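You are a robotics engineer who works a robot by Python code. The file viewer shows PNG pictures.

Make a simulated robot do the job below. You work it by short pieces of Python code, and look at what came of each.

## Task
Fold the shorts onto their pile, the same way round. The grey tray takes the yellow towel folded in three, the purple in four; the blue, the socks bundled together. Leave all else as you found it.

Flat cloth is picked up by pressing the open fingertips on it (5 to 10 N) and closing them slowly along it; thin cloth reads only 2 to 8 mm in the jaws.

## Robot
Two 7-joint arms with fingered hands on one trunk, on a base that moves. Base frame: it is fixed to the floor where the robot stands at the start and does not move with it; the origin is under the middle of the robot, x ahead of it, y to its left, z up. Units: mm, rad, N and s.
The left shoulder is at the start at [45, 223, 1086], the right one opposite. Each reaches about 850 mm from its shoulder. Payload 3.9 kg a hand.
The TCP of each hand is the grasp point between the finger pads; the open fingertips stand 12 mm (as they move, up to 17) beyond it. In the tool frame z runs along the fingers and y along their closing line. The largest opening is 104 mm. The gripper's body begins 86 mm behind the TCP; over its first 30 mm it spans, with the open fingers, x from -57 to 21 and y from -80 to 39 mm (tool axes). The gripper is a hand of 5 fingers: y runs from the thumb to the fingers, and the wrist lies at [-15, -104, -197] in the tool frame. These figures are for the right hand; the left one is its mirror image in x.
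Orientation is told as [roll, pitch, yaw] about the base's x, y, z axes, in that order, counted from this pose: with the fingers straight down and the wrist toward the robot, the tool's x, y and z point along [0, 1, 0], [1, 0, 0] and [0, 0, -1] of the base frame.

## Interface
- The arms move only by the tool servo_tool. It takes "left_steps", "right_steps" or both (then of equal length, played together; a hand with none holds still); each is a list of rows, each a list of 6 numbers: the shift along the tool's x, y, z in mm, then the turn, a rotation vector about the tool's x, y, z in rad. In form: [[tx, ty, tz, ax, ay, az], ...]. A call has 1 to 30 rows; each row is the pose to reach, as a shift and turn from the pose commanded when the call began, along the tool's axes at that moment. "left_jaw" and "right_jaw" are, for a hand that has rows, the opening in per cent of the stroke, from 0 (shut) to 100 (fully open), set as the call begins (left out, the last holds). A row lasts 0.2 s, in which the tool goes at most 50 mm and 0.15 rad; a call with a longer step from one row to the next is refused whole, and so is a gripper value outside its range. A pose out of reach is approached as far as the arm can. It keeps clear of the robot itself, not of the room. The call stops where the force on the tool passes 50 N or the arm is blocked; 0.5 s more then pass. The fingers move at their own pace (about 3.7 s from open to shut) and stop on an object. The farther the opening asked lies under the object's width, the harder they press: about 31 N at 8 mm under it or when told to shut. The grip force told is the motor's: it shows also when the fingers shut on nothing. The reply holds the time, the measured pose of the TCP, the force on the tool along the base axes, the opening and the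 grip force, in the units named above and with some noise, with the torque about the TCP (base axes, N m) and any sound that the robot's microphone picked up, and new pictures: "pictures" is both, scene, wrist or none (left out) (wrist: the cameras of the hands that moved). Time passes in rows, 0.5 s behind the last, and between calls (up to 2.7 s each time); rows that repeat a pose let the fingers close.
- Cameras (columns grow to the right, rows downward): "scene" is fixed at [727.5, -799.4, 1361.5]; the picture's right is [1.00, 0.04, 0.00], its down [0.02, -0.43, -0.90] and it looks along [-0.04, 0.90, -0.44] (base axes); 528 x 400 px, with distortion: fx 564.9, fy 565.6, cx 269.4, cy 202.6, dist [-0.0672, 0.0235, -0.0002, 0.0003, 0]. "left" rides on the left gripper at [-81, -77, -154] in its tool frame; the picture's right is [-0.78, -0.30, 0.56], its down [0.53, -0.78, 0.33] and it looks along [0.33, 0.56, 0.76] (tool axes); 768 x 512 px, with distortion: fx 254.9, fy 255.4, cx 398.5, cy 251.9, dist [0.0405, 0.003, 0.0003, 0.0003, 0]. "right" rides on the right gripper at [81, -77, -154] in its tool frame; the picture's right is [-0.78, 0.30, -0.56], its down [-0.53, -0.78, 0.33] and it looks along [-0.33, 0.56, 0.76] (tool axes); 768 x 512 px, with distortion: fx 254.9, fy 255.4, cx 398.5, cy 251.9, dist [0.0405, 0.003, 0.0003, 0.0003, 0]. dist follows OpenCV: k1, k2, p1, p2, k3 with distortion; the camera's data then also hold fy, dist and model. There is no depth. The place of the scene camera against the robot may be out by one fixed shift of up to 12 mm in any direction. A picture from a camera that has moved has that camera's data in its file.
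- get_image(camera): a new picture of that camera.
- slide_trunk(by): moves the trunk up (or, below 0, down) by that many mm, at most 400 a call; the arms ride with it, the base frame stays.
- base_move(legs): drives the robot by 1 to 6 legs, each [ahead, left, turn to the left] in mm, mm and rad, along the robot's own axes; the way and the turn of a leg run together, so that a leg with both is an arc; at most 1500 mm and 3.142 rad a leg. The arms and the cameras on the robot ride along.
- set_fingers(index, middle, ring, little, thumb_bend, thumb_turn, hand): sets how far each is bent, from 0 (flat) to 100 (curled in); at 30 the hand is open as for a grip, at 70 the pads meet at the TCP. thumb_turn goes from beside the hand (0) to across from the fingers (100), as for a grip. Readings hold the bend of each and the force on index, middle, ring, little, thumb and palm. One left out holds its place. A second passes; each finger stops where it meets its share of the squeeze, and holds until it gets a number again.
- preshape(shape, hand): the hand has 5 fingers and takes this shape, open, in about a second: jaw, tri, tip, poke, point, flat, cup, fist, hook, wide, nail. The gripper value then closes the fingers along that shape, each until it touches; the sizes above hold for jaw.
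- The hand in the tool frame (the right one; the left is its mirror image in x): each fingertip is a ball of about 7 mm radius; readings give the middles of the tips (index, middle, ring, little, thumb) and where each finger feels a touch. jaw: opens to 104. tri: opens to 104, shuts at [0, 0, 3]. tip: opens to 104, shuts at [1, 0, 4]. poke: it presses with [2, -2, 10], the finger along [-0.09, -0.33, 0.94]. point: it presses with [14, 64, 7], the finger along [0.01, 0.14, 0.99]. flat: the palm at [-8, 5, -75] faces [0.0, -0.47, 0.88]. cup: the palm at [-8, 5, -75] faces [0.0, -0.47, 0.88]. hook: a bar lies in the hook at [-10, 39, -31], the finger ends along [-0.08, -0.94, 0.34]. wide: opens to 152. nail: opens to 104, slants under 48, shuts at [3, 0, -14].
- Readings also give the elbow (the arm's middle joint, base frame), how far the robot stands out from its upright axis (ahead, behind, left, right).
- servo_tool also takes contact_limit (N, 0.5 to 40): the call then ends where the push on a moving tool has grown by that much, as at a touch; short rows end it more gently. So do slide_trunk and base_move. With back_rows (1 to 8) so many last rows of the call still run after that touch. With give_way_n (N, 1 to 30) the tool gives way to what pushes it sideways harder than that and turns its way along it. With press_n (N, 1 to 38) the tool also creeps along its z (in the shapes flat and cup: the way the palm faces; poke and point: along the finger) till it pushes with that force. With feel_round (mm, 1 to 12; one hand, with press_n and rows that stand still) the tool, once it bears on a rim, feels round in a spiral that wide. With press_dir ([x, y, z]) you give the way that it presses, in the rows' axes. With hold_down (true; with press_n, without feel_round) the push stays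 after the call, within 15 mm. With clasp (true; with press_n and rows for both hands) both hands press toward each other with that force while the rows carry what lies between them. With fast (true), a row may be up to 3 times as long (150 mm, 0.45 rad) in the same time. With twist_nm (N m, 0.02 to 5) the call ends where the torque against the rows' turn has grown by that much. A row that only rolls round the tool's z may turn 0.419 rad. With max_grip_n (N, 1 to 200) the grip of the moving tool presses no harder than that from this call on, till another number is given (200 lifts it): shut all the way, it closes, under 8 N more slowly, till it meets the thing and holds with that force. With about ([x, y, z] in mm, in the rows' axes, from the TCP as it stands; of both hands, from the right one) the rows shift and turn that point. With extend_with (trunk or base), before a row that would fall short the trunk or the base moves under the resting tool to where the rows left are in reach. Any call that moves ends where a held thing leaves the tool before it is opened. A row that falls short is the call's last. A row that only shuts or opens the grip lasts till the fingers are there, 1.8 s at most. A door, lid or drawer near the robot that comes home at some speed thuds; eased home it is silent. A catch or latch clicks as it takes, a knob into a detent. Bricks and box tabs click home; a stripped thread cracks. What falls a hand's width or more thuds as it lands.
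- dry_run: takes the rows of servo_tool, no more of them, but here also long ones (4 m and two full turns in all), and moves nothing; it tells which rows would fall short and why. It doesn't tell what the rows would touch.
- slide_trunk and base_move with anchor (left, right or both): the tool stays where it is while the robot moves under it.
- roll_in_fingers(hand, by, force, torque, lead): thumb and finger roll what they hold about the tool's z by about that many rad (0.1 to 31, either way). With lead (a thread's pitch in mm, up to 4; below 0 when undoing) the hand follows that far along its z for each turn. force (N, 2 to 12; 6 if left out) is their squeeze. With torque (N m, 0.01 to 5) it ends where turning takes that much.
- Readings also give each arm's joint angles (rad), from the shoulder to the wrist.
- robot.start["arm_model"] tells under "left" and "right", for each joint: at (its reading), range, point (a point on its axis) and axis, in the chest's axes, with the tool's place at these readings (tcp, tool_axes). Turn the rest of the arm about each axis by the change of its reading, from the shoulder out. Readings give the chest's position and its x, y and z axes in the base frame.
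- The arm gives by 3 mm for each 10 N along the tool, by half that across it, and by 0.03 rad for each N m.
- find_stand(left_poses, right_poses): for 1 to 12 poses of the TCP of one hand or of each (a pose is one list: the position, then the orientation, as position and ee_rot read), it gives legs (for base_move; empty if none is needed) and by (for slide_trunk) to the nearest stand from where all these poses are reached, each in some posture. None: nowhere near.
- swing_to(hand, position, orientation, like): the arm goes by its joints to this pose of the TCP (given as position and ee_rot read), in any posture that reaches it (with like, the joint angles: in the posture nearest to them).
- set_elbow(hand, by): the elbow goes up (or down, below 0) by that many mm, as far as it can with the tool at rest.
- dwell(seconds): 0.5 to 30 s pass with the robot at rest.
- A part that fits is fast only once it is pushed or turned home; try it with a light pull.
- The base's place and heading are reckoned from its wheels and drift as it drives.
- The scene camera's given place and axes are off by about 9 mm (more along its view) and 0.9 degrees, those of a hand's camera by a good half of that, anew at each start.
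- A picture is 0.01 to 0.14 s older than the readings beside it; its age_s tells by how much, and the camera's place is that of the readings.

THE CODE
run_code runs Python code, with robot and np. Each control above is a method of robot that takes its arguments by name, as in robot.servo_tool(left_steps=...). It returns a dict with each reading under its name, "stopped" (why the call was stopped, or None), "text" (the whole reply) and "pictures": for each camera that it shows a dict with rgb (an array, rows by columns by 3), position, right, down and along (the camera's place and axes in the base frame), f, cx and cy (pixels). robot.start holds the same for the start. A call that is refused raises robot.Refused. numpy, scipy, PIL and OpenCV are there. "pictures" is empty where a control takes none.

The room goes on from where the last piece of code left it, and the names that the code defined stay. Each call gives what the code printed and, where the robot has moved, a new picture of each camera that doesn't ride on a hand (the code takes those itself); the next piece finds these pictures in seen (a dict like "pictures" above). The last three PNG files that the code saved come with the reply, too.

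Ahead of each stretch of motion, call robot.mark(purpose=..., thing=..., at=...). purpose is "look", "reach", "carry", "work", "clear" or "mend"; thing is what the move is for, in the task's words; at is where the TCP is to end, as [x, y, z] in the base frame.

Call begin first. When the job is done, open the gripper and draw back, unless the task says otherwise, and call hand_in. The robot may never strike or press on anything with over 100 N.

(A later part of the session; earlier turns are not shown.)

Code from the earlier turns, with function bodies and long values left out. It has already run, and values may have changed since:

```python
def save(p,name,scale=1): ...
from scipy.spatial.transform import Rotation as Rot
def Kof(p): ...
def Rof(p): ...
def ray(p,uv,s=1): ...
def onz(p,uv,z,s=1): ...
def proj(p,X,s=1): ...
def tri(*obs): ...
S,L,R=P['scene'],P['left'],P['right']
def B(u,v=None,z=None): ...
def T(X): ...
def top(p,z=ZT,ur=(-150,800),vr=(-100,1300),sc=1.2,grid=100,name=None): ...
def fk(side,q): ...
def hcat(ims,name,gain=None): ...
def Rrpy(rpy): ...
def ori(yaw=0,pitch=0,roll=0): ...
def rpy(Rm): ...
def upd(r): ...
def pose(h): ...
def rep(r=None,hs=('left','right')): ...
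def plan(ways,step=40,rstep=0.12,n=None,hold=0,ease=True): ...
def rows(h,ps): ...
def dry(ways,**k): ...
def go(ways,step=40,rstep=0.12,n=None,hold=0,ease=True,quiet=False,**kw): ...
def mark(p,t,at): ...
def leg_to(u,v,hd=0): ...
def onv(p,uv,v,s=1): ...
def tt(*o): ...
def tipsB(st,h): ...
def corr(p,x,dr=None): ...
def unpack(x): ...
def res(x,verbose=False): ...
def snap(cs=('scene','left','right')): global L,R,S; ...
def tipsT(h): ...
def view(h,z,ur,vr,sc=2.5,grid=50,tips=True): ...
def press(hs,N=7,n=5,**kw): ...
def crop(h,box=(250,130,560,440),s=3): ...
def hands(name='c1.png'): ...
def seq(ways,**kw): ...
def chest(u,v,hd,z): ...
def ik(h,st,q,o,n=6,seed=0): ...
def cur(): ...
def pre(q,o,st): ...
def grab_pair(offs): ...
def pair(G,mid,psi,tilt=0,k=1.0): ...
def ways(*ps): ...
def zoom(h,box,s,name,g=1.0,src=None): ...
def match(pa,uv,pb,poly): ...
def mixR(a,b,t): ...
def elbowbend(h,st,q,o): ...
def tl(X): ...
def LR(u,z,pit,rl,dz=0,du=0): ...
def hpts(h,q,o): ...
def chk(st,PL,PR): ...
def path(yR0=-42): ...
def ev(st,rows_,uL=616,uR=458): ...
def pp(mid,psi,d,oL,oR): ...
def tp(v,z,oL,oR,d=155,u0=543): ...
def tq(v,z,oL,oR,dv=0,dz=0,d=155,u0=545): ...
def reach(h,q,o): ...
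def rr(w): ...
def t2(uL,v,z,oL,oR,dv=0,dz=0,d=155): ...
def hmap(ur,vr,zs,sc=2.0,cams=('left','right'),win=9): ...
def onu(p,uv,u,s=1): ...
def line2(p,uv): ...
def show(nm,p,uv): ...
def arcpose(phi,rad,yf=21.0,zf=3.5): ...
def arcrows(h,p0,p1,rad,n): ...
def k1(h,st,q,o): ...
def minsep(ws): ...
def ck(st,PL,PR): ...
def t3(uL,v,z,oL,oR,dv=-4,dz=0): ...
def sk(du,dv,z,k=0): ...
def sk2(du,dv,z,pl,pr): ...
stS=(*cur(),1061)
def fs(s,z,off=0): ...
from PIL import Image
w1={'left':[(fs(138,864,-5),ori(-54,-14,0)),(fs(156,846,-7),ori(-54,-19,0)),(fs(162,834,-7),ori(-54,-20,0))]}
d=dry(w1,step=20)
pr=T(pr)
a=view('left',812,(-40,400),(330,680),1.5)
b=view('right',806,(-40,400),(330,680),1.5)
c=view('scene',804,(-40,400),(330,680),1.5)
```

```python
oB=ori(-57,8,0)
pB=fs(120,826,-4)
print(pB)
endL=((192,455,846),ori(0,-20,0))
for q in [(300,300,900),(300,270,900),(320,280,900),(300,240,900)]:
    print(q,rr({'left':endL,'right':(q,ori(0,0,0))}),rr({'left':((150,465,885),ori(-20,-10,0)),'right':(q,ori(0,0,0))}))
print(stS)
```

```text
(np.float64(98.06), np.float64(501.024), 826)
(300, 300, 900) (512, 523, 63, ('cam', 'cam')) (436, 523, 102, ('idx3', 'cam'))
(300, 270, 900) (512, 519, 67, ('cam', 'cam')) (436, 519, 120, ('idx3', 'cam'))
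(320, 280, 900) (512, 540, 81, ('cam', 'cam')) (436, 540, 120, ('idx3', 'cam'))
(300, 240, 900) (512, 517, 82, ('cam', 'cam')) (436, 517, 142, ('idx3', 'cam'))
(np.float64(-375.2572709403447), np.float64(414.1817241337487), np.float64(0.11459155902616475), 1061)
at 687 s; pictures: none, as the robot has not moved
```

```python
oB=ori(-57,8,0)
w1={'left':[(fs(132,858,-5),ori(-56,0,0)),(fs(120,842,-4),ori(-57,7,0)),(fs(119,826,-4),oB)],
    'right':[((310,380,890),ori(3,0,0)),((316,310,898),ori(1,0,0)),((318,285,900),ori(0,0,0))]}
d=dry(w1,step=25)
if 'every row' in d['text']:
    mark('reach','socks',fs(119,815,-4))
    r=go(w1,step=26)
    r=press(['left'],6,7)
    snap(['left','right','scene'])
    a=zoom('left',(290,160,520,420),3,None,0.7);b=zoom('scene',(200,150,400,260),5,None,0.7)
    hcat([a,b],'b.png')
    print(tipsT('left'))
```

```text
9 rows: every row is in reach
left T [ 96.7 501.3 825.7] yaw/pitch/roll [-57.    7.9  -0.3] F [ 0.4 -0.1  0.5] gap 42.8 grip 0.0 ff [0.1, 0.1, 0.0, 0.0, 0.0, 0.0] elb [-113.  881.  977.]
right T [318.2 283.7 899.6] yaw/pitch/roll [-0.1 -0.2  0.1] F [-0.4 -0.4  0. ] gap 43.6 grip 0.0 ff [0.0, 0.0, 0.1, 0.1, 0.0, 0.0] elb [ -16.   72. 1058.]
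t 689.3 base [-375.  414.] 0.1 chest [-358.  418. 1061.] [-179.0, 213.0]
left T [ 97.7 499.8 817.7] yaw/pitch/roll [-57.    8.2  -0.1] F [-0.6  0.2  4.5] gap 43.9 grip 0.0 ff [0.1, 0.0, 0.1, 0.0, 0.1, 0.0] elb [-113.  880.  973.]
t 691.1 base [-375.  414.] 0.1 chest [-358.  418. 1061.] [-179.0, 213.0]
[[108.018 471.892 818.353]
 [123.154 480.532 818.461]
 [135.809 490.804 822.019]
 [149.877 498.194 834.321]
 [ 81.092 524.39  810.597]]
at 691 s; pictures: scene, b.png
```

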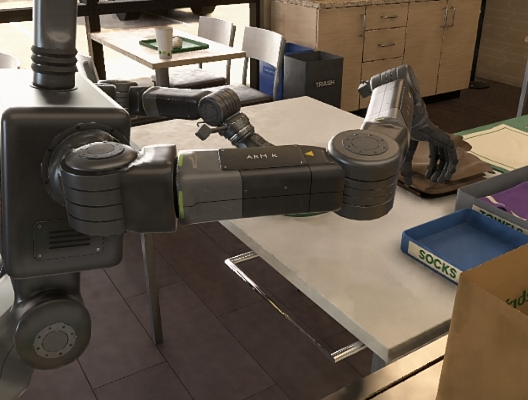

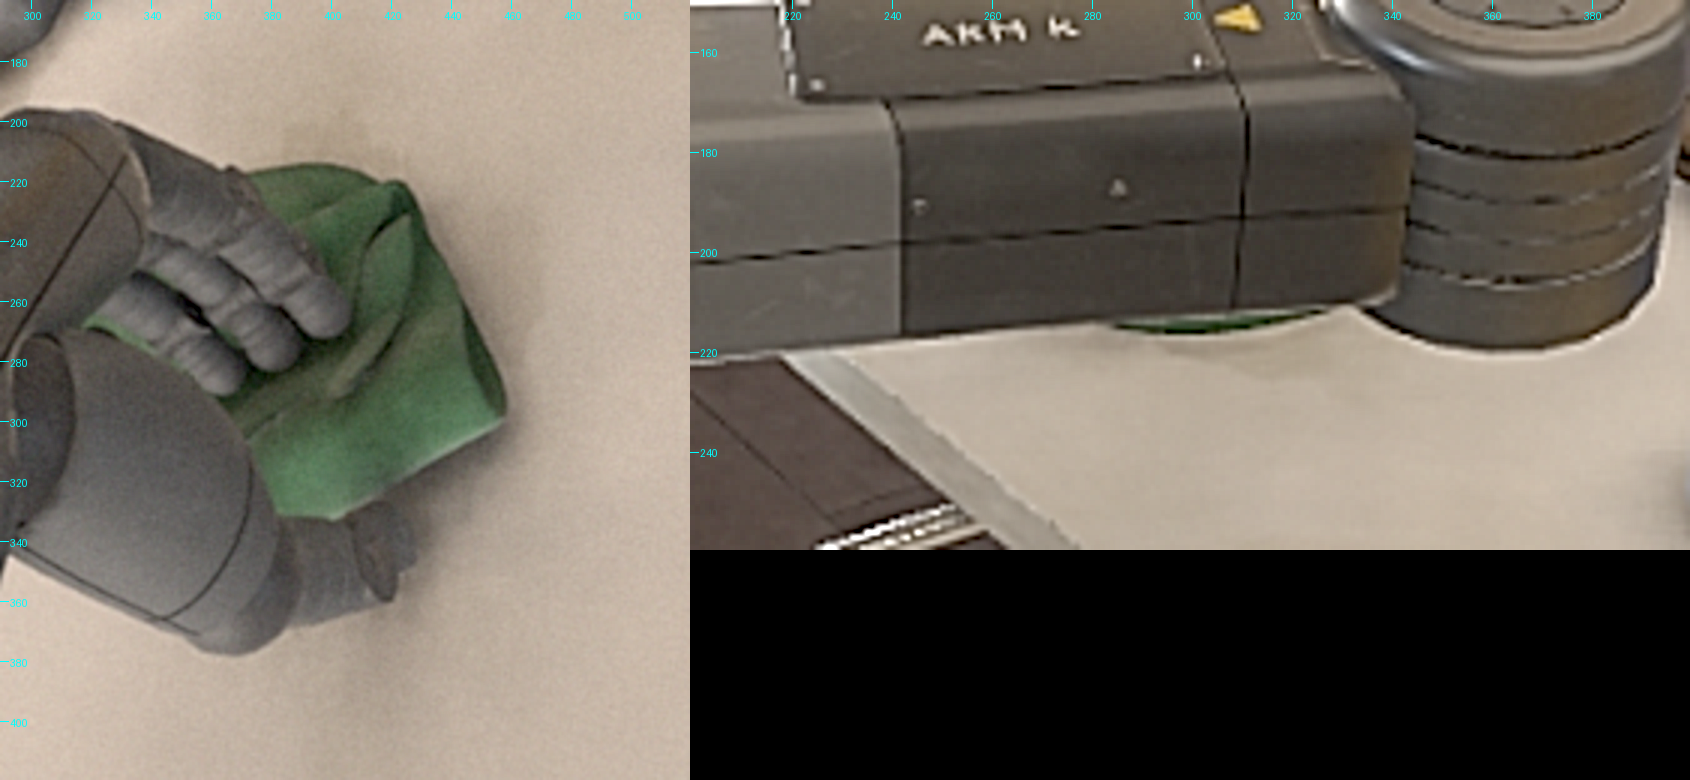

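```python
mark('work','socks',fs(119,815,-4))
r=press(['left'],7,10,left_jaw=0,max_grip_n=14)
snap(['left','right','scene'])
zoom('left',(290,160,520,420),4,'b.png',0.7)
print(tipsT('left'))
```

```text
left T [ 98.2 497.9 820. ] yaw/pitch/roll [-57.    8.4  -0.1] F [ 1.1 -1.1  7.3] gap 4.0 grip 14.0 ff [0.0, 0.0, 0.0, 0.0, 0.0, 0.1] elb [-112.  879.  973.]
t 695.1 base [-375.  414.] 0.1 chest [-358.  418. 1061.] [-179.0, 213.0]
[[ 99.049 485.255 817.608]
 [113.247 495.339 817.061]
 [124.186 510.275 819.793]
 [136.87  518.512 832.095]
 [ 92.456 504.412 815.193]]
at 696 s; pictures: scene, b.png
```

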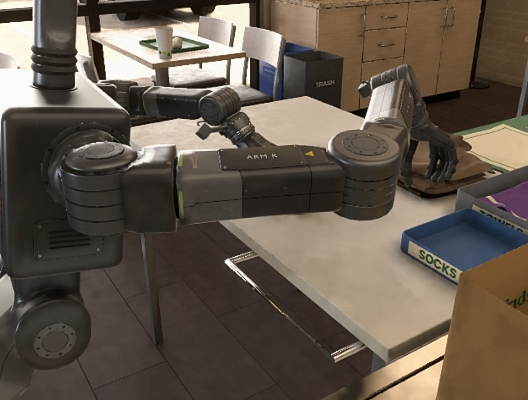

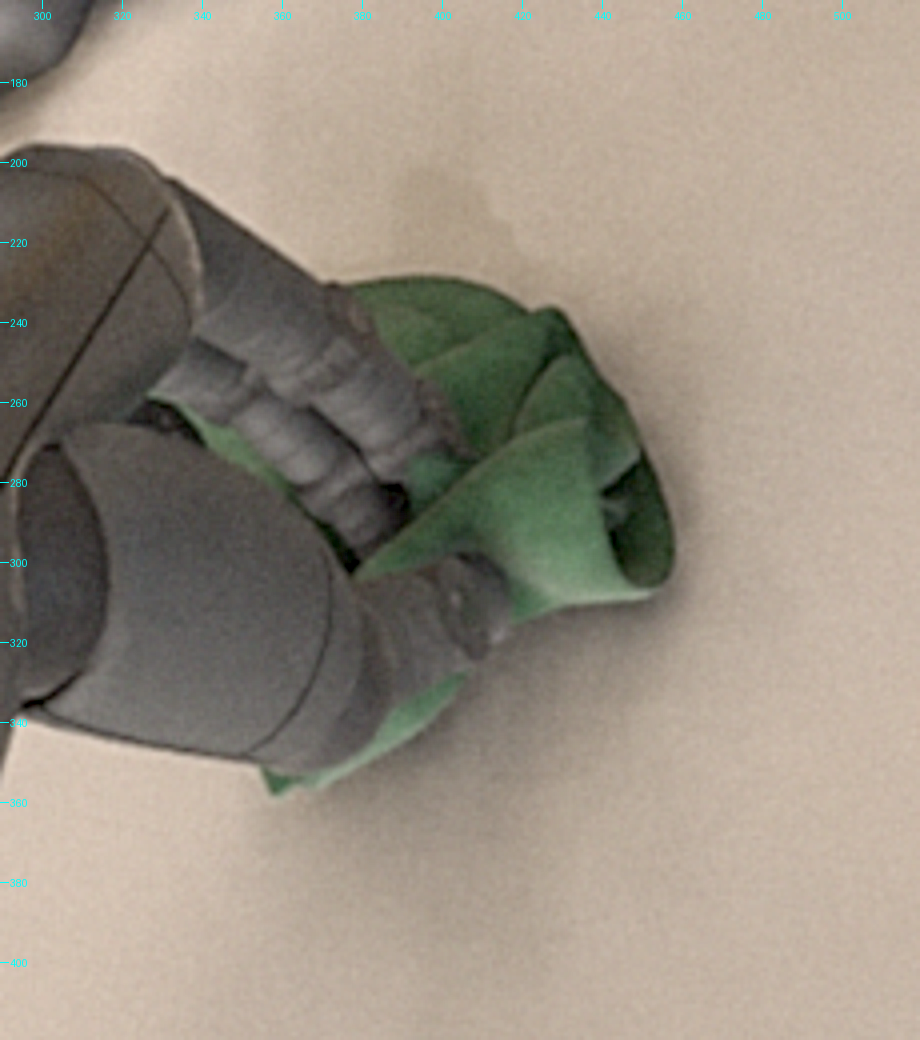

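```python
a=view('left',806,(-40,400),(330,680),1.5);b=view('right',806,(-40,400),(330,680),1.5)
hcat([a,b],'a.png',0.8)
Image.fromarray(R['rgb']).save('r.png')
```

```text
at 696 s; pictures: a.png, r.png
```

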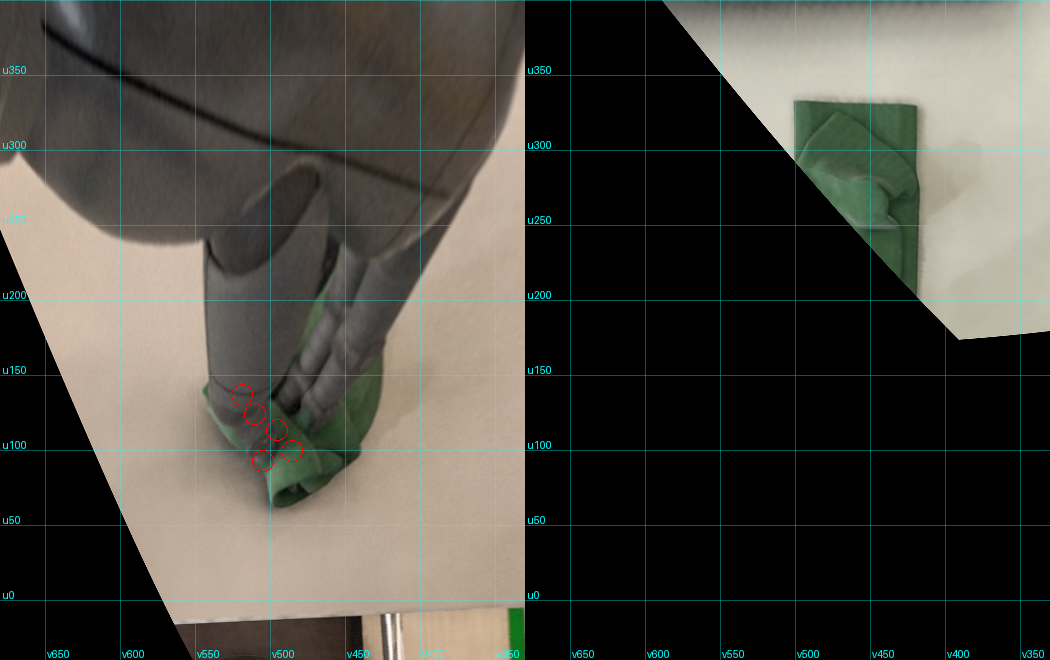

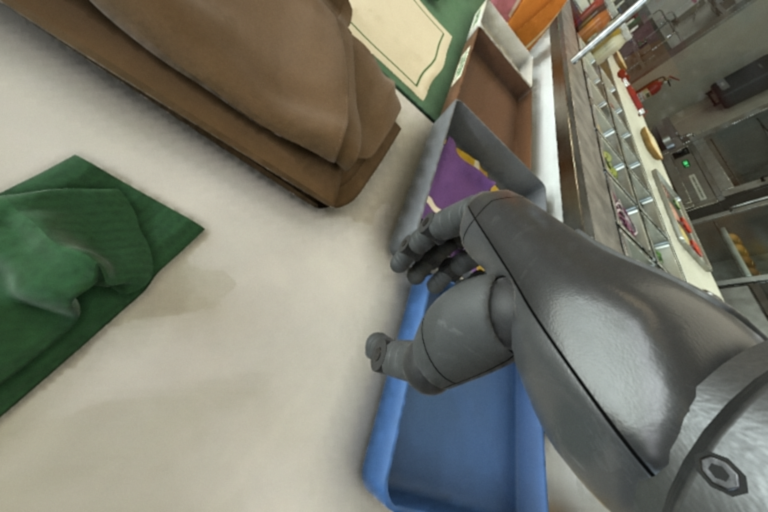

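```python
w1={'left':[((100,495,845),ori(-55,4,0)),((112,481,867),ori(-40,-4,0)),((138,467,868),ori(-20,-12,0))]}
w2={'left':[((164,462,852),ori(-7,-19,0)),((186,461,839),ori(0,-24,0))]}
pr=(tuple(T(pose('right')[0])),pose('right')[1])
for q in w1['left']+w2['left']: print(rr({'left':q,'right':pr}))
d=dry({'left':w1['left']+w2['left']},step=20)
if 'every row' in d['text']:
    mark('work','socks',(186,461,839))
    r=go(w1,step=14,rstep=0.1)
    snap(['left','right','scene'])
    zoom('left',(290,160,520,420),4,'b.png',0.7)
    a=view('left',806,(-40,400),(330,680),1.5);b=view('right',806,(-40,400),(330,680),1.5)
    hcat([a,b],'a.png',0.8)
```

```text
(369, 540, 192, ('lit3', 'cam'))
(385, 540, 163, ('idx3', 'cam'))
(431, 540, 135, ('idx3', 'cam'))
(481, 540, 116, ('cam', 'cam'))
(519, 540, 78, ('cam', 'cam'))
13 rows: every row is in reach
left T [137.7 468.1 863.6] yaw/pitch/roll [-20.1 -12.3   0.5] F [-0.2  0.  -0.2] gap 3.6 grip 13.8 ff [0.1, 0.0, 0.0, 0.0, 0.1, 0.0] elb [ -26.  778. 1023.]
t 698.7 base [-375.  414.] 0.1 chest [-357.  418. 1062.] [-179.0, 213.0]
at 699 s; pictures: scene, b.png, a.png
```

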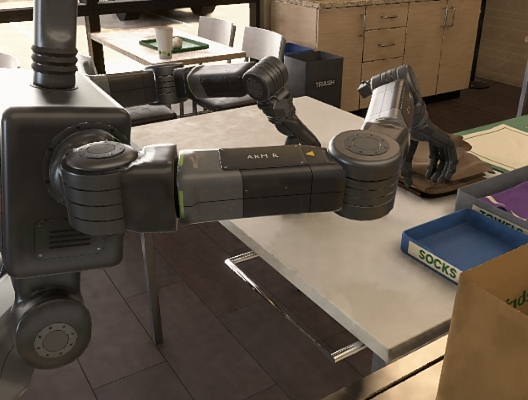

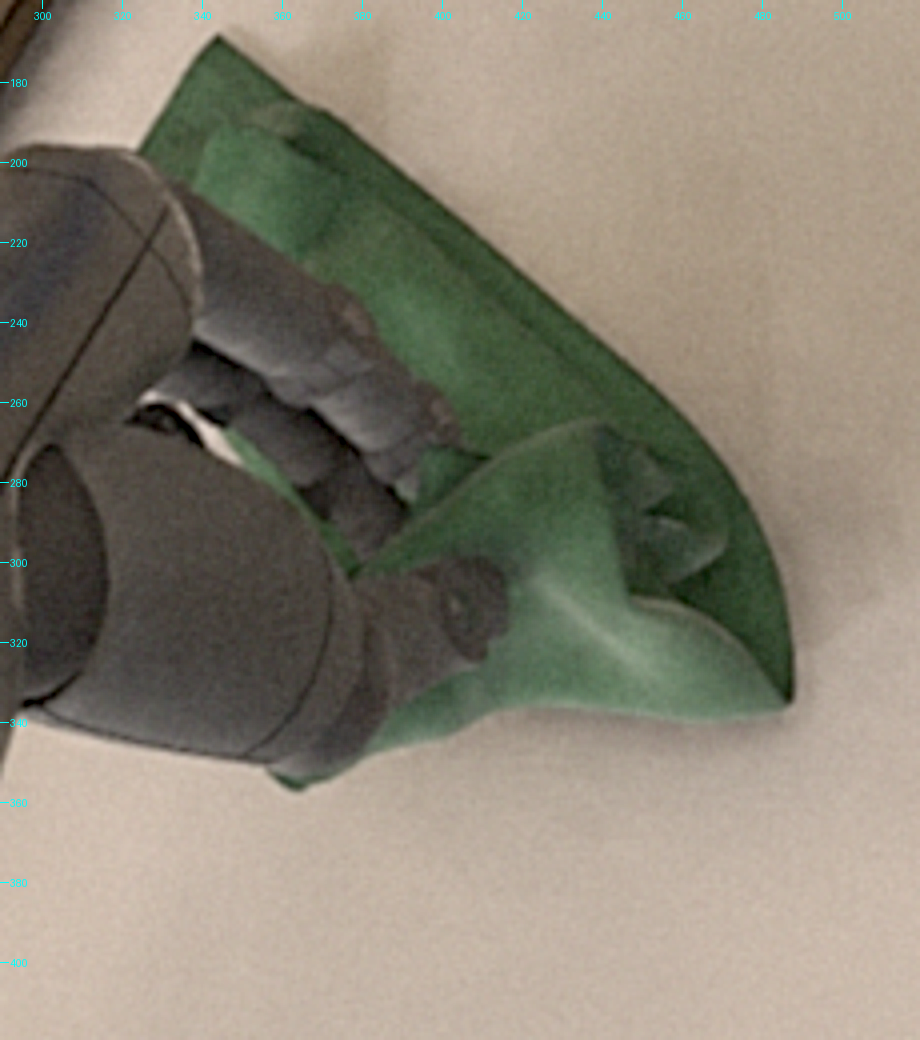

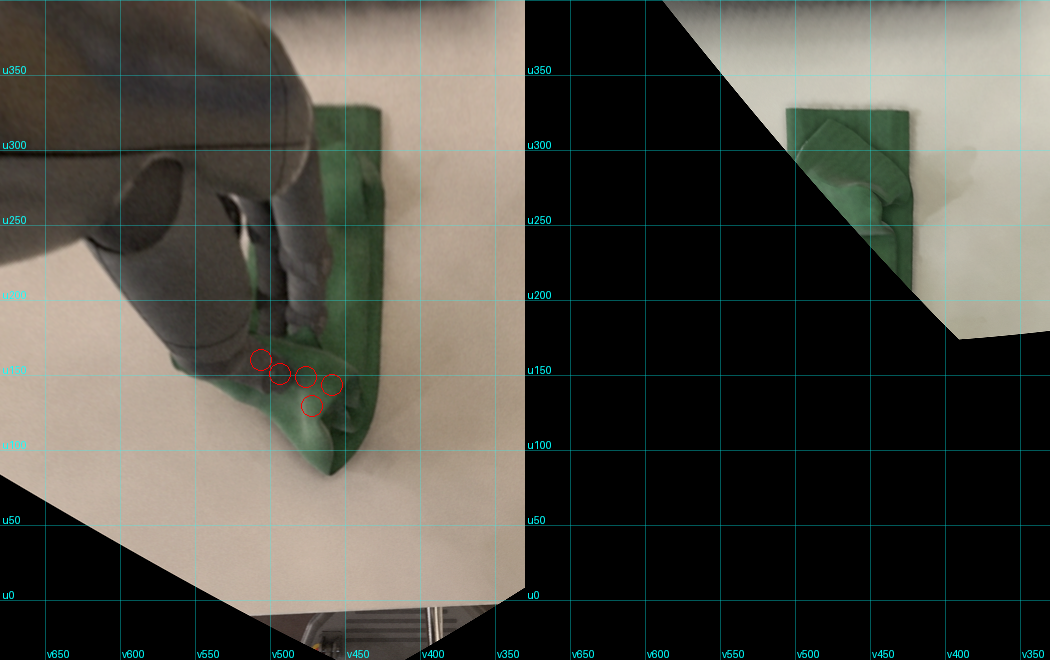

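```python
w2={'left':[((166,465,853),ori(-7,-19,0)),((190,464,839),ori(0,-24,0))]}
r=go(w2,step=12,rstep=0.08)
snap(['left','right','scene'])
zoom('left',(290,160,520,420),4,'b.png',0.7)
a=view('left',806,(-40,400),(330,680),1.5);b=view('right',806,(-40,400),(330,680),1.5)
hcat([a,b],'a.png',0.8)
```

```text
left T [190.2 464.8 838.8] yaw/pitch/roll [ -0.1 -24.1  -0.2] F [-0.4  0.1  0. ] gap 3.6 grip 13.9 ff [0.0, 0.0, 0.0, 0.0, 0.0, 0.1] elb [  -7.  722. 1019.]
t 701.2 base [-375.  414.] 0.1 chest [-357.  417. 1062.] [-179.0, 213.0]
at 701 s; pictures: scene, b.png, a.png
```

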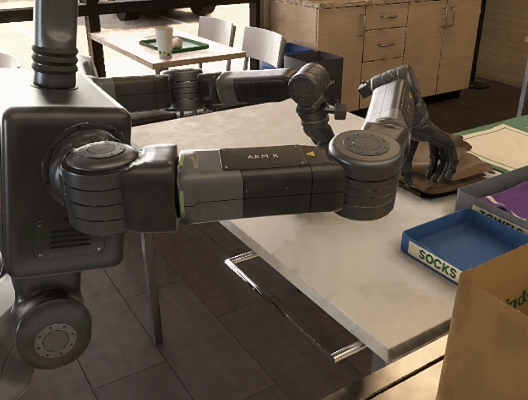

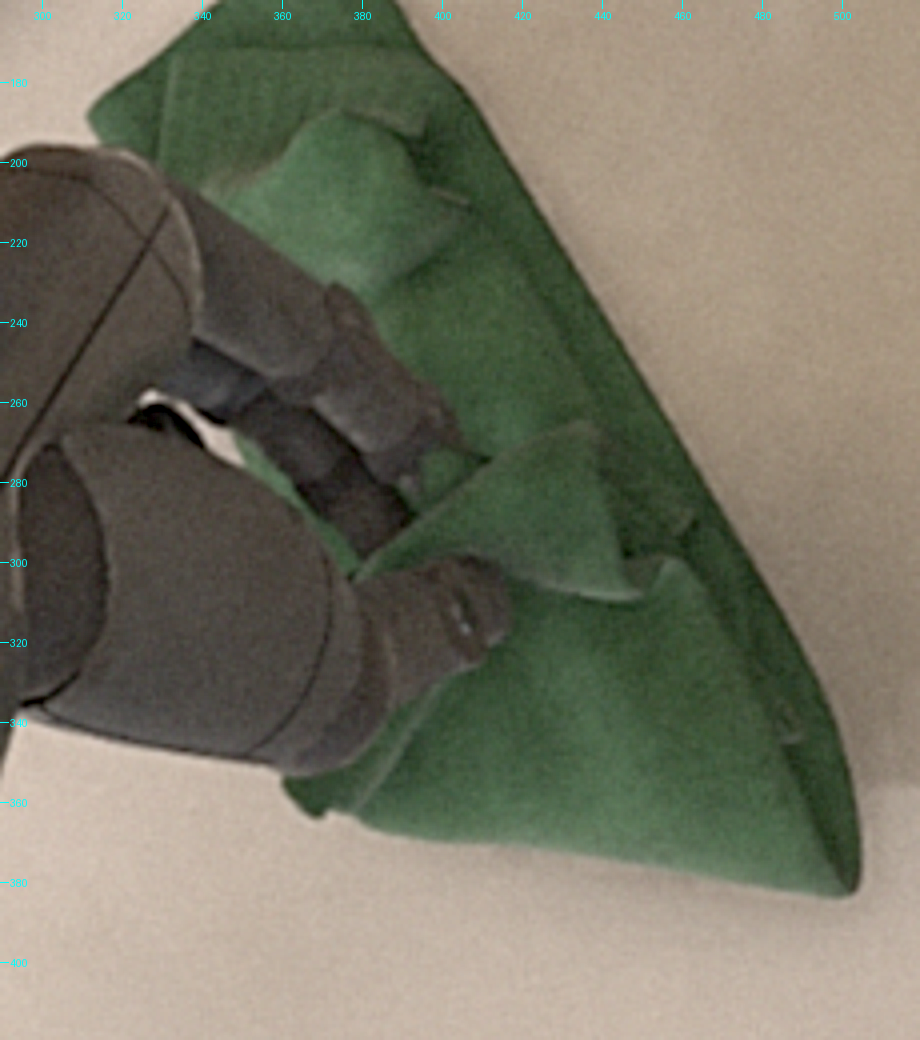

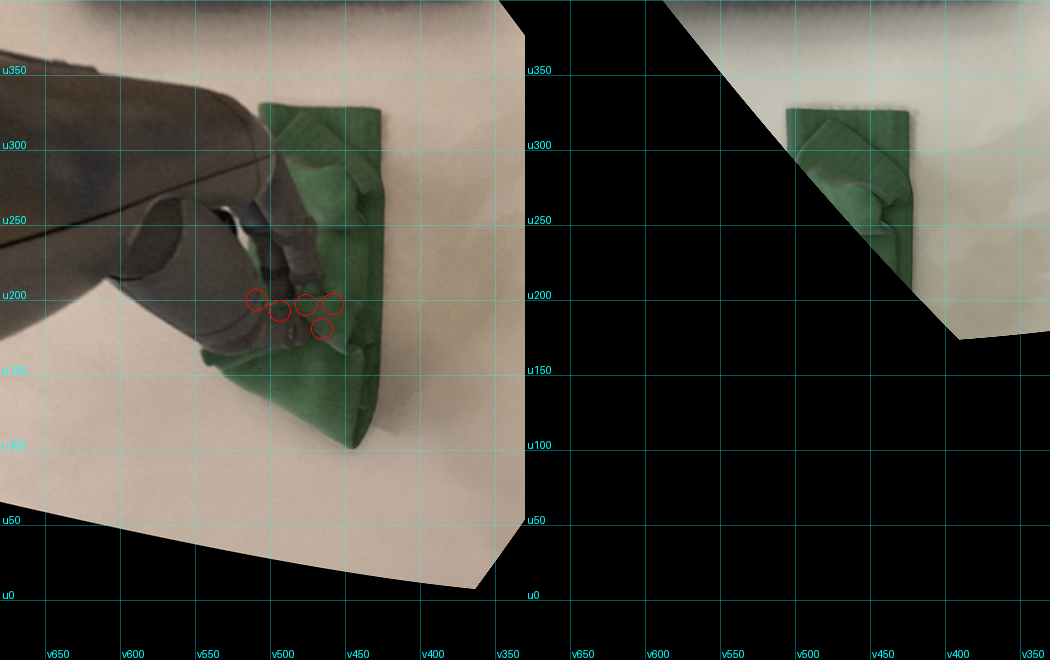

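```python
mark('clear','socks',(150,520,895))
r=seq({'left':[((191,464,839),ori(0,-24,0),2),((193,464,848),ori(0,-22,0),3),((190,468,872),ori(-3,-15,0),3),((170,500,892),ori(-15,-8,0),3)]},left_jaw=42)
snap(['left','right','scene'])
zoom('left',(290,130,550,420),3,'b.png',0.7)
a=view('left',812,(-40,400),(330,680),1.5);b=view('right',806,(-40,400),(330,680),1.5)
hcat([a,b],'a.png',0.8)
```

```text
left T [170.3 500.3 892. ] yaw/pitch/roll [-14.8  -8.2  -0.1] F [-0.2  0.2  0.2] gap 44.6 grip 0.1 ff [0.0, 0.1, 0.0, 0.1, 0.0, 0.0] elb [ -35.  798. 1034.]
t 704.1 base [-375.  414.] 0.1 chest [-357.  417. 1061.] [-179.0, 213.0]
at 704 s; pictures: scene, b.png, a.png
```

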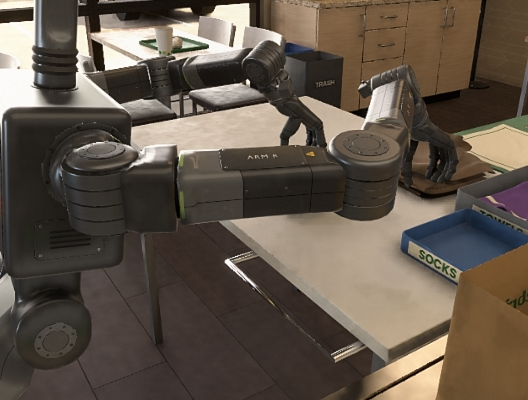

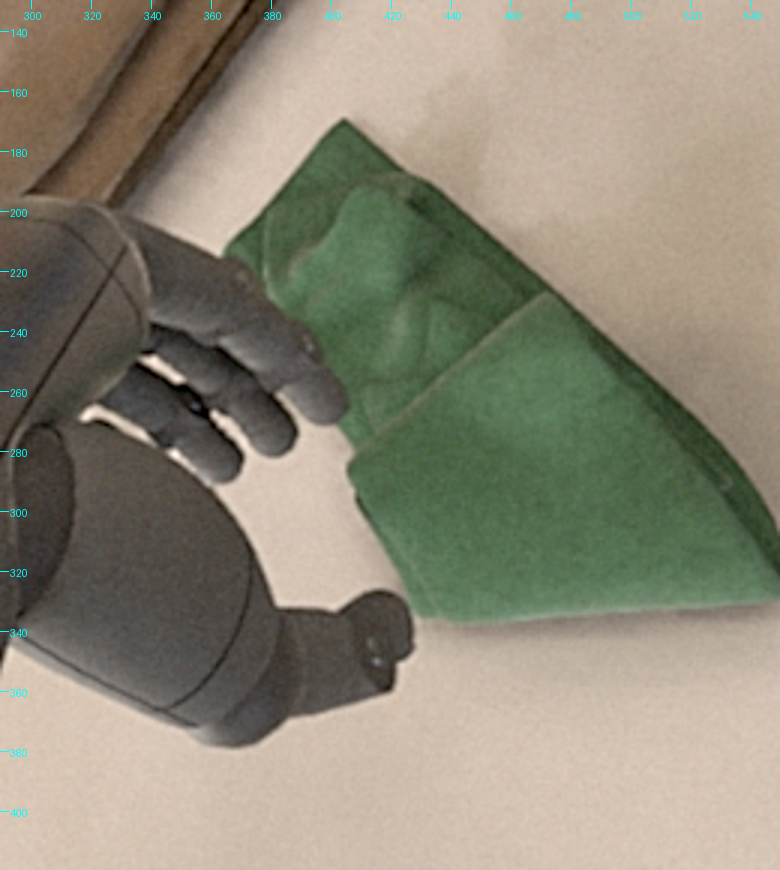

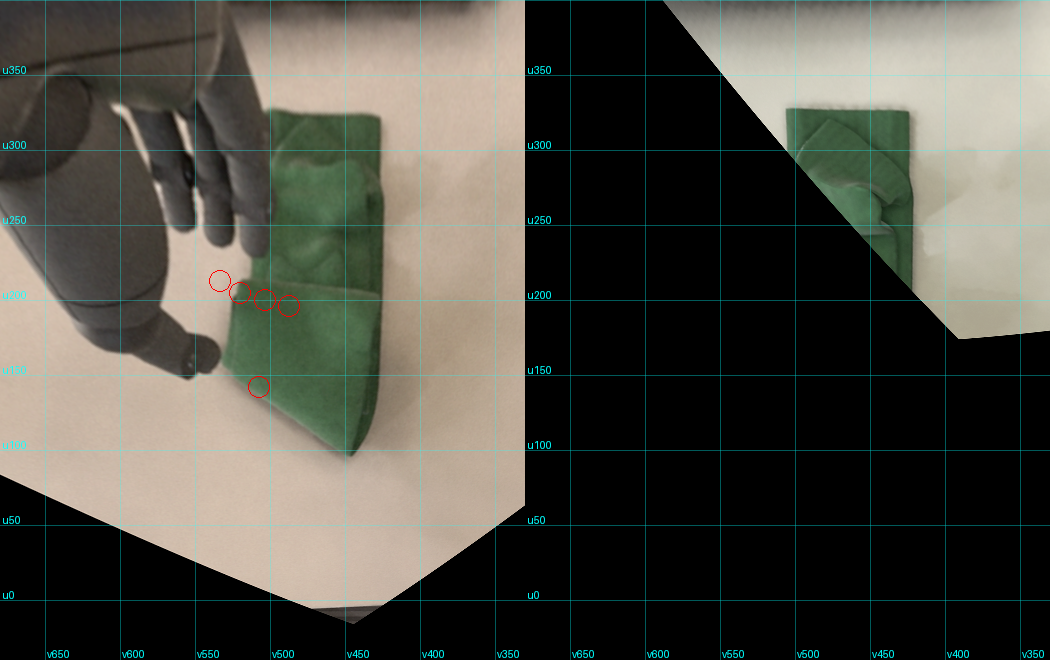

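```python
for h in ('left','right'):
    for q,o in [((142,474,820),ori(-34,8,0)),((142,474,820),ori(-25,8,0)),((200,470,875),ori(0,-8,0)),((262,468,845),ori(25,-22,0)),((262,468,845),ori(15,-22,0)),((280,468,845),ori(25,-22,0)),((285,468,818),ori(15,-6,0))]:
        print(h,q,np.round(Rot.from_matrix(o).as_euler('xyz'),2),k1(h,stS,q,o))
```

```text
left (142, 474, 820) [3.   0.   1.59] (377, 0.0, 0.52, 4)
left (142, 474, 820) [3.   0.   1.74] (369, 0.0, 0.49, 4)
left (200, 470, 875) [-3.    0.    2.18] (473, 0.0, 0.5, 6)
left (262, 468, 845) [-2.76  0.    2.62] (581, 0.0, 0.48, 6)
left (262, 468, 845) [-2.76  0.    2.44] (581, 0.0, 0.5, 6)
left (280, 468, 845) [-2.76  0.    2.62] (599, 0.0, 0.49, 2)
left (285, 468, 818) [-3.04  0.    2.44] (553, 0.0, 0.5, 6)
right (142, 474, 820) [3.   0.   1.59] (491, 0.0, 0.25, 2)
right (142, 474, 820) [3.   0.   1.74] (472, 0.0, 0.33, 2)
right (200, 470, 875) [-3.    0.    2.18] (519, 0.0, 0.5, 6)
right (262, 468, 845) [-2.76  0.    2.62] (623, 0.0, 0.2, 2)
right (262, 468, 845) [-2.76  0.    2.44] (621, 0.0, 0.22, 2)
right (280, 468, 845) [-2.76  0.    2.62] (640, 5.2, 0.06, 2)
right (285, 468, 818) [-3.04  0.    2.44] (583, 0.0, 0.42, 2)
at 704 s; pictures: none, as the robot has not moved
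```

```python
oB=ori(-32,8,0)
w1={'left':[((146,484,868),ori(-26,2,0)),((136,474,845),ori(-31,7,0)),((134,472,827),oB)],
    'right':[((318,262,902),ori(0,0,0)),((318,240,904),ori(0,0,0)),((318,228,905),ori(0,0,0))]}
d=dry(w1,step=25)
print(rr({'left':((270,468,845),ori(22,-22,0)),'right':w1['right'][-1]}),rr({'left':((235,468,868),ori(10,-14,0)),'right':w1['right'][-1]}))
if 'every row' in d['text']:
    mark('reach','socks',(134,472,817))
    r=go(w1,step=20)
    r=press(['left'],6,7)
    snap(['left','right','scene'])
    zoom('left',(290,160,520,420),4,'b.png',0.7)
    print(tipsT('left'))
```

```text
7 rows: every row is in reach
(588, 534, 101, ('cam', 'cam')) (528, 534, 82, ('cam', 'cam'))
left T [133.7 472.2 827.9] yaw/pitch/roll [-32.1   8.1   0.2] F [0.3 0.  0.7] gap 44.6 grip 0.0 ff [0.0, 0.0, 0.0, 0.0, 0.1, 0.1] elb [-71. 839. 980.]
right T [317.6 228.6 905.1] yaw/pitch/roll [ 0.1 -0.   0.4] F [-0.4 -0.6  0.1] gap 43.6 grip 0.1 ff [0.1, 0.0, 0.0, 0.1, 0.0, 0.0] elb [ -32.   36. 1059.]
t 706.2 base [-375.  414.] 0.1 chest [-357.  418. 1061.] [-179.0, 213.0]
left T [134.3 471.6 820.6] yaw/pitch/roll [-32.1   8.4   0.2] F [-0.1  1.3  5.2] gap 42.8 grip 0.0 ff [0.1, 0.1, 0.1, 0.1, 0.0, 0.1] elb [-72. 838. 976.]
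t 708.0 base [-375.  414.] 0.1 chest [-358.  418. 1061.] [-179.0, 213.0]
[[156.408 450.76  819.724]
 [164.609 465.089 820.903]
 [172.979 478.469 825.209]
 [181.589 492.49  837.28 ]
 [110.395 486.512 813.285]]
at 708 s; pictures: scene, b.png
```

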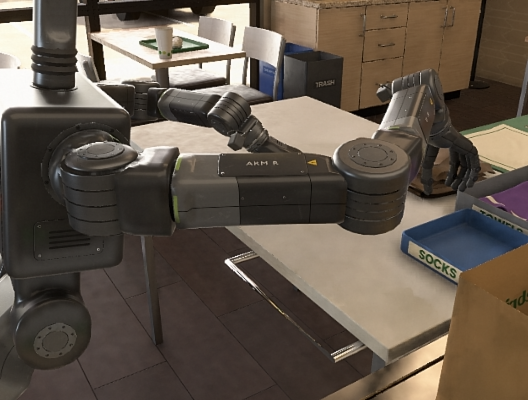

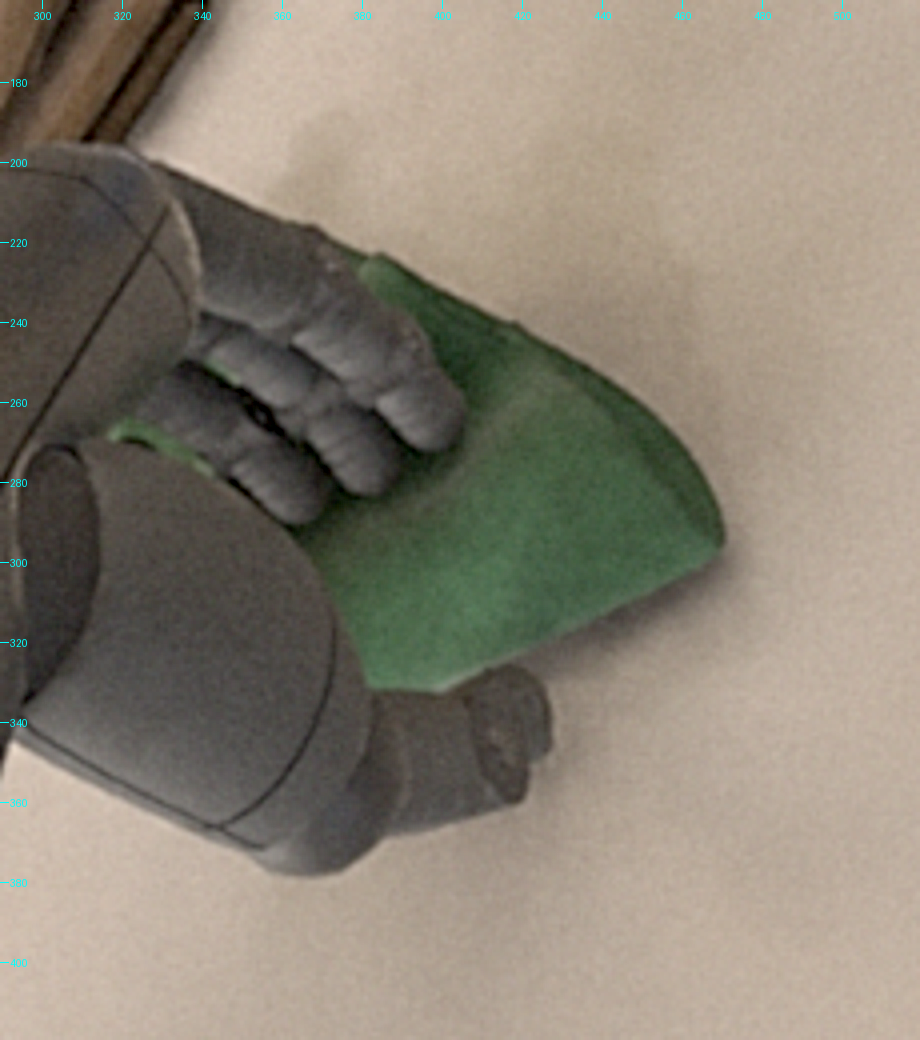

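```python
mark('work','socks',(134,472,820))
r=press(['left'],7,10,left_jaw=0,max_grip_n=14)
snap(['left','right','scene'])
zoom('left',(290,160,520,420),4,'b.png',0.7)
a=view('left',808,(-40,400),(330,680),1.5);b=view('right',806,(-40,400),(330,680),1.5)
hcat([a,b],'a.png',0.8)
print(tipsT('left'))
```

```text
left T [134.8 470.3 821.7] yaw/pitch/roll [-32.3   8.4   0.2] F [ 1.  -1.   7.4] gap 0.0 grip 14.3 ff [0.1, 0.0, 0.0, 0.0, 0.0, 0.1] elb [-72. 838. 976.]
t 711.8 base [-375.  414.] 0.1 chest [-358.  417. 1061.] [-179.0, 213.0]
[[135.707 462.751 817.331]
 [146.649 476.414 819.107]
 [150.664 493.371 822.481]
 [157.855 506.873 833.496]
 [125.553 476.488 815.606]]
at 712 s; pictures: scene, b.png, a.png
```

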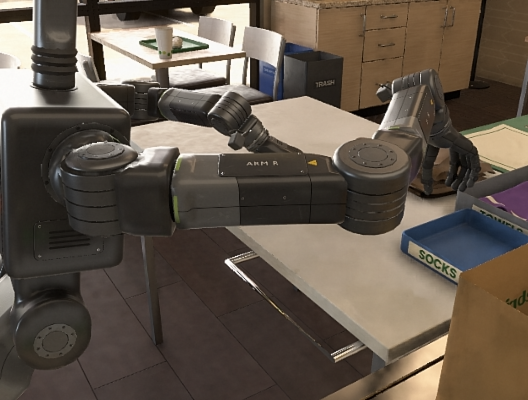

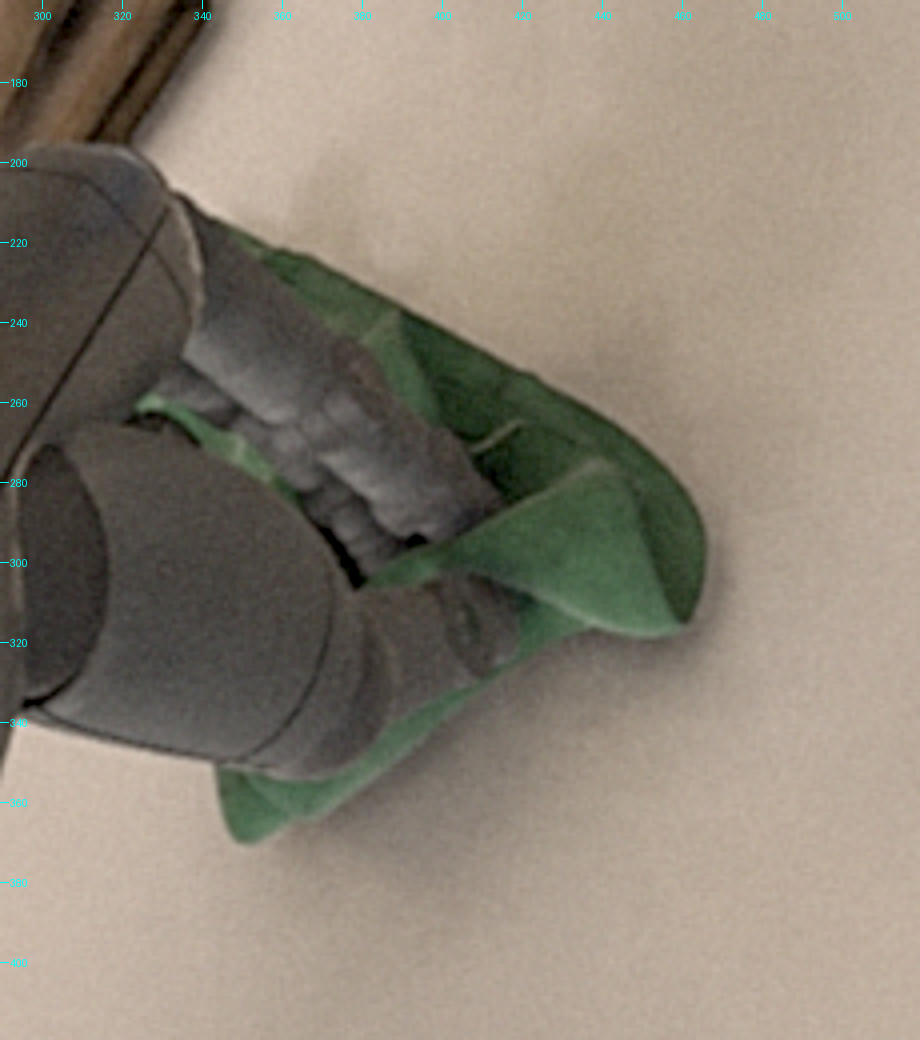

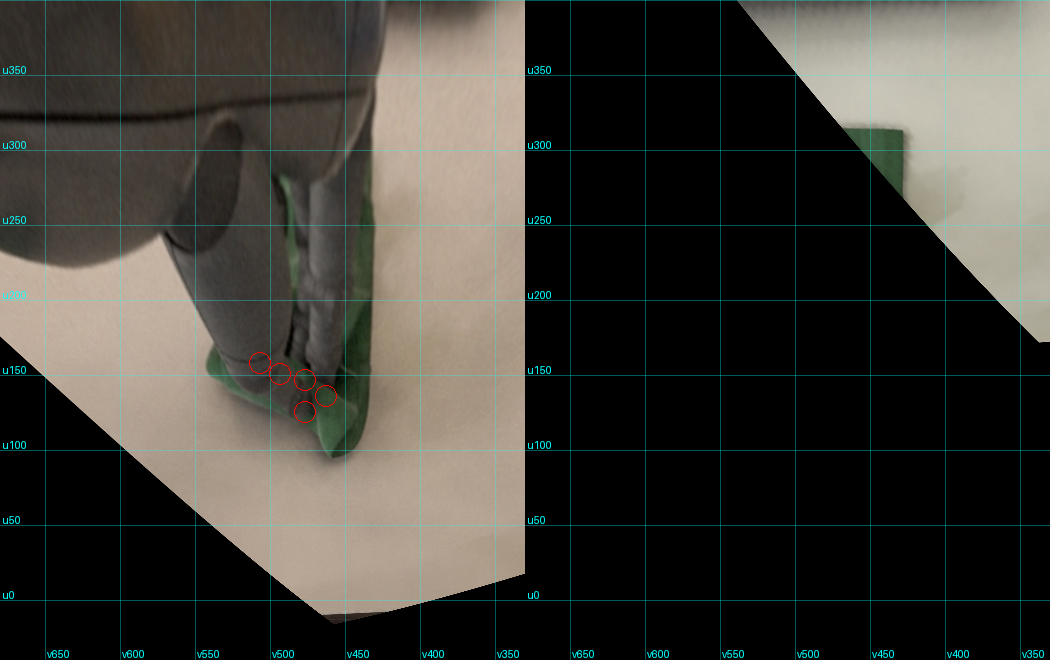

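```python
w1={'left':[((140,471,843),ori(-28,4,0)),((160,470,864),ori(-16,-3,0))]}
w2={'left':[((195,470,872),ori(-2,-10,0)),((232,470,862),ori(12,-17,0)),((258,470,846),ori(22,-23,0))]}
d=dry({'left':w1['left']+w2['left']},step=20)
if 'every row' in d['text']:
    mark('work','socks',(258,470,846))
    r=go(w1,step=12,rstep=0.08)
    snap(['left','right','scene'])
    zoom('left',(290,160,520,420),4,'b.png',0.7)
    a=view('left',806,(-40,400),(330,680),1.5);b=view('right',806,(-40,400),(330,680),1.5)
    hcat([a,b],'a.png',0.8)
```

```text
12 rows: every row is in reach
left T [160.  470.6 860.7] yaw/pitch/roll [-15.8  -3.3  -0.2] F [-0.3 -0.   0.1] gap 0.0 grip 13.8 ff [0.1, 0.0, 0.0, 0.1, 0.0, 0.0] elb [ -34.  790. 1009.]
t 713.5 base [-375.  414.] 0.1 chest [-357.  417. 1061.] [-179.0, 213.0]
at 714 s; pictures: scene, b.png, a.png
```

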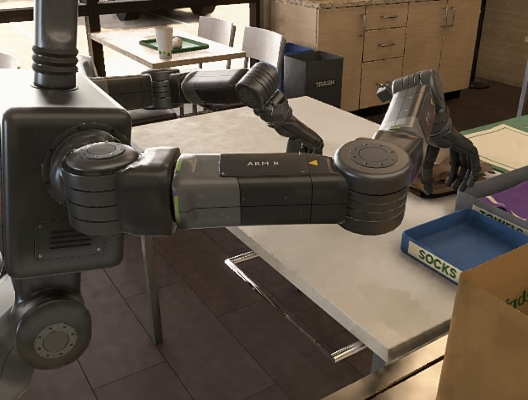

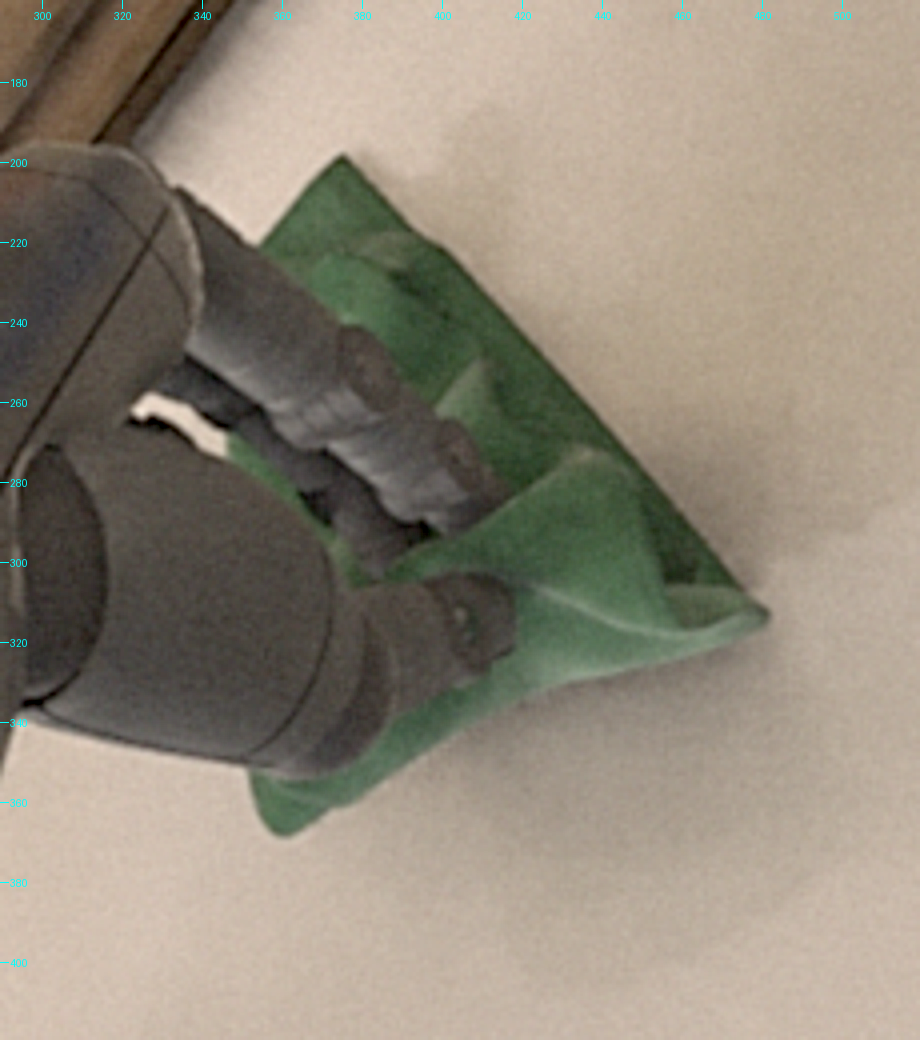

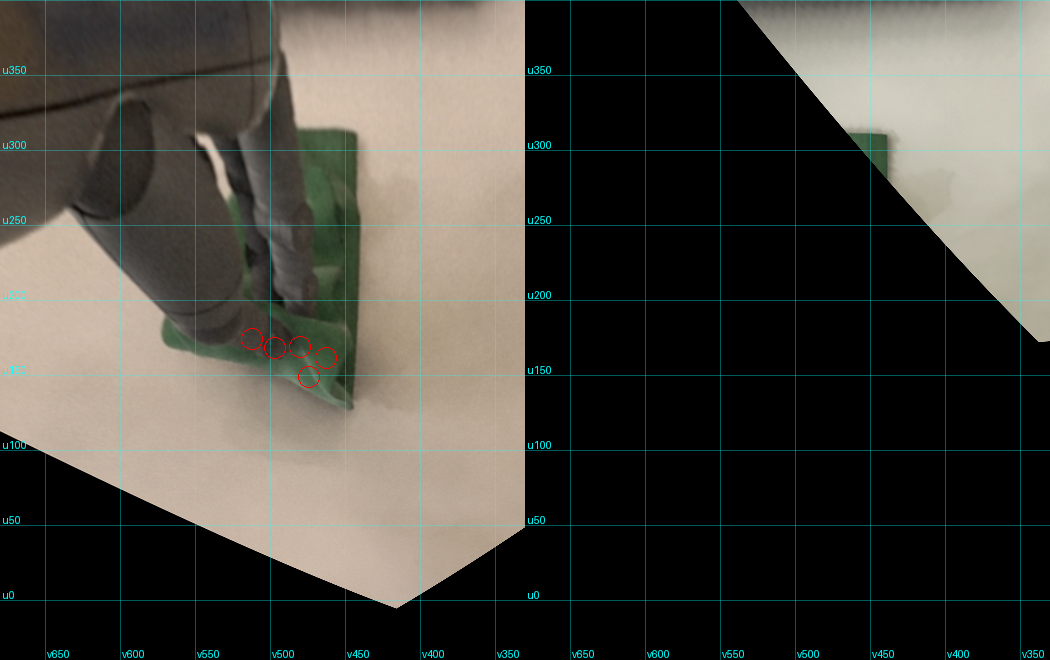

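```python
w2={'left':[((194,474,871),ori(-2,-10,0)),((230,477,862),ori(11,-17,0)),((256,478,846),ori(20,-23,0))]}
r=go(w2,step=13,rstep=0.08)
snap(['left','right','scene'])
zoom('left',(290,160,560,430),3,'b.png',0.7)
a=view('left',808,(-40,400),(330,680),1.5);b=view('right',806,(-40,400),(330,680),1.5)
hcat([a,b],'a.png',0.8)
```

```text
left T [255.9 477.6 845.4] yaw/pitch/roll [ 20.1 -23.1   0.2] F [-0.4  0.4  0.7] gap 0.0 grip 13.8 ff [0.1, 0.1, 0.0, 0.0, 0.0, 0.1] elb [   3.  682. 1027.]
t 716.1 base [-375.  414.] 0.1 chest [-357.  417. 1061.] [-179.0, 213.0]
at 716 s; pictures: scene, b.png, a.png
```

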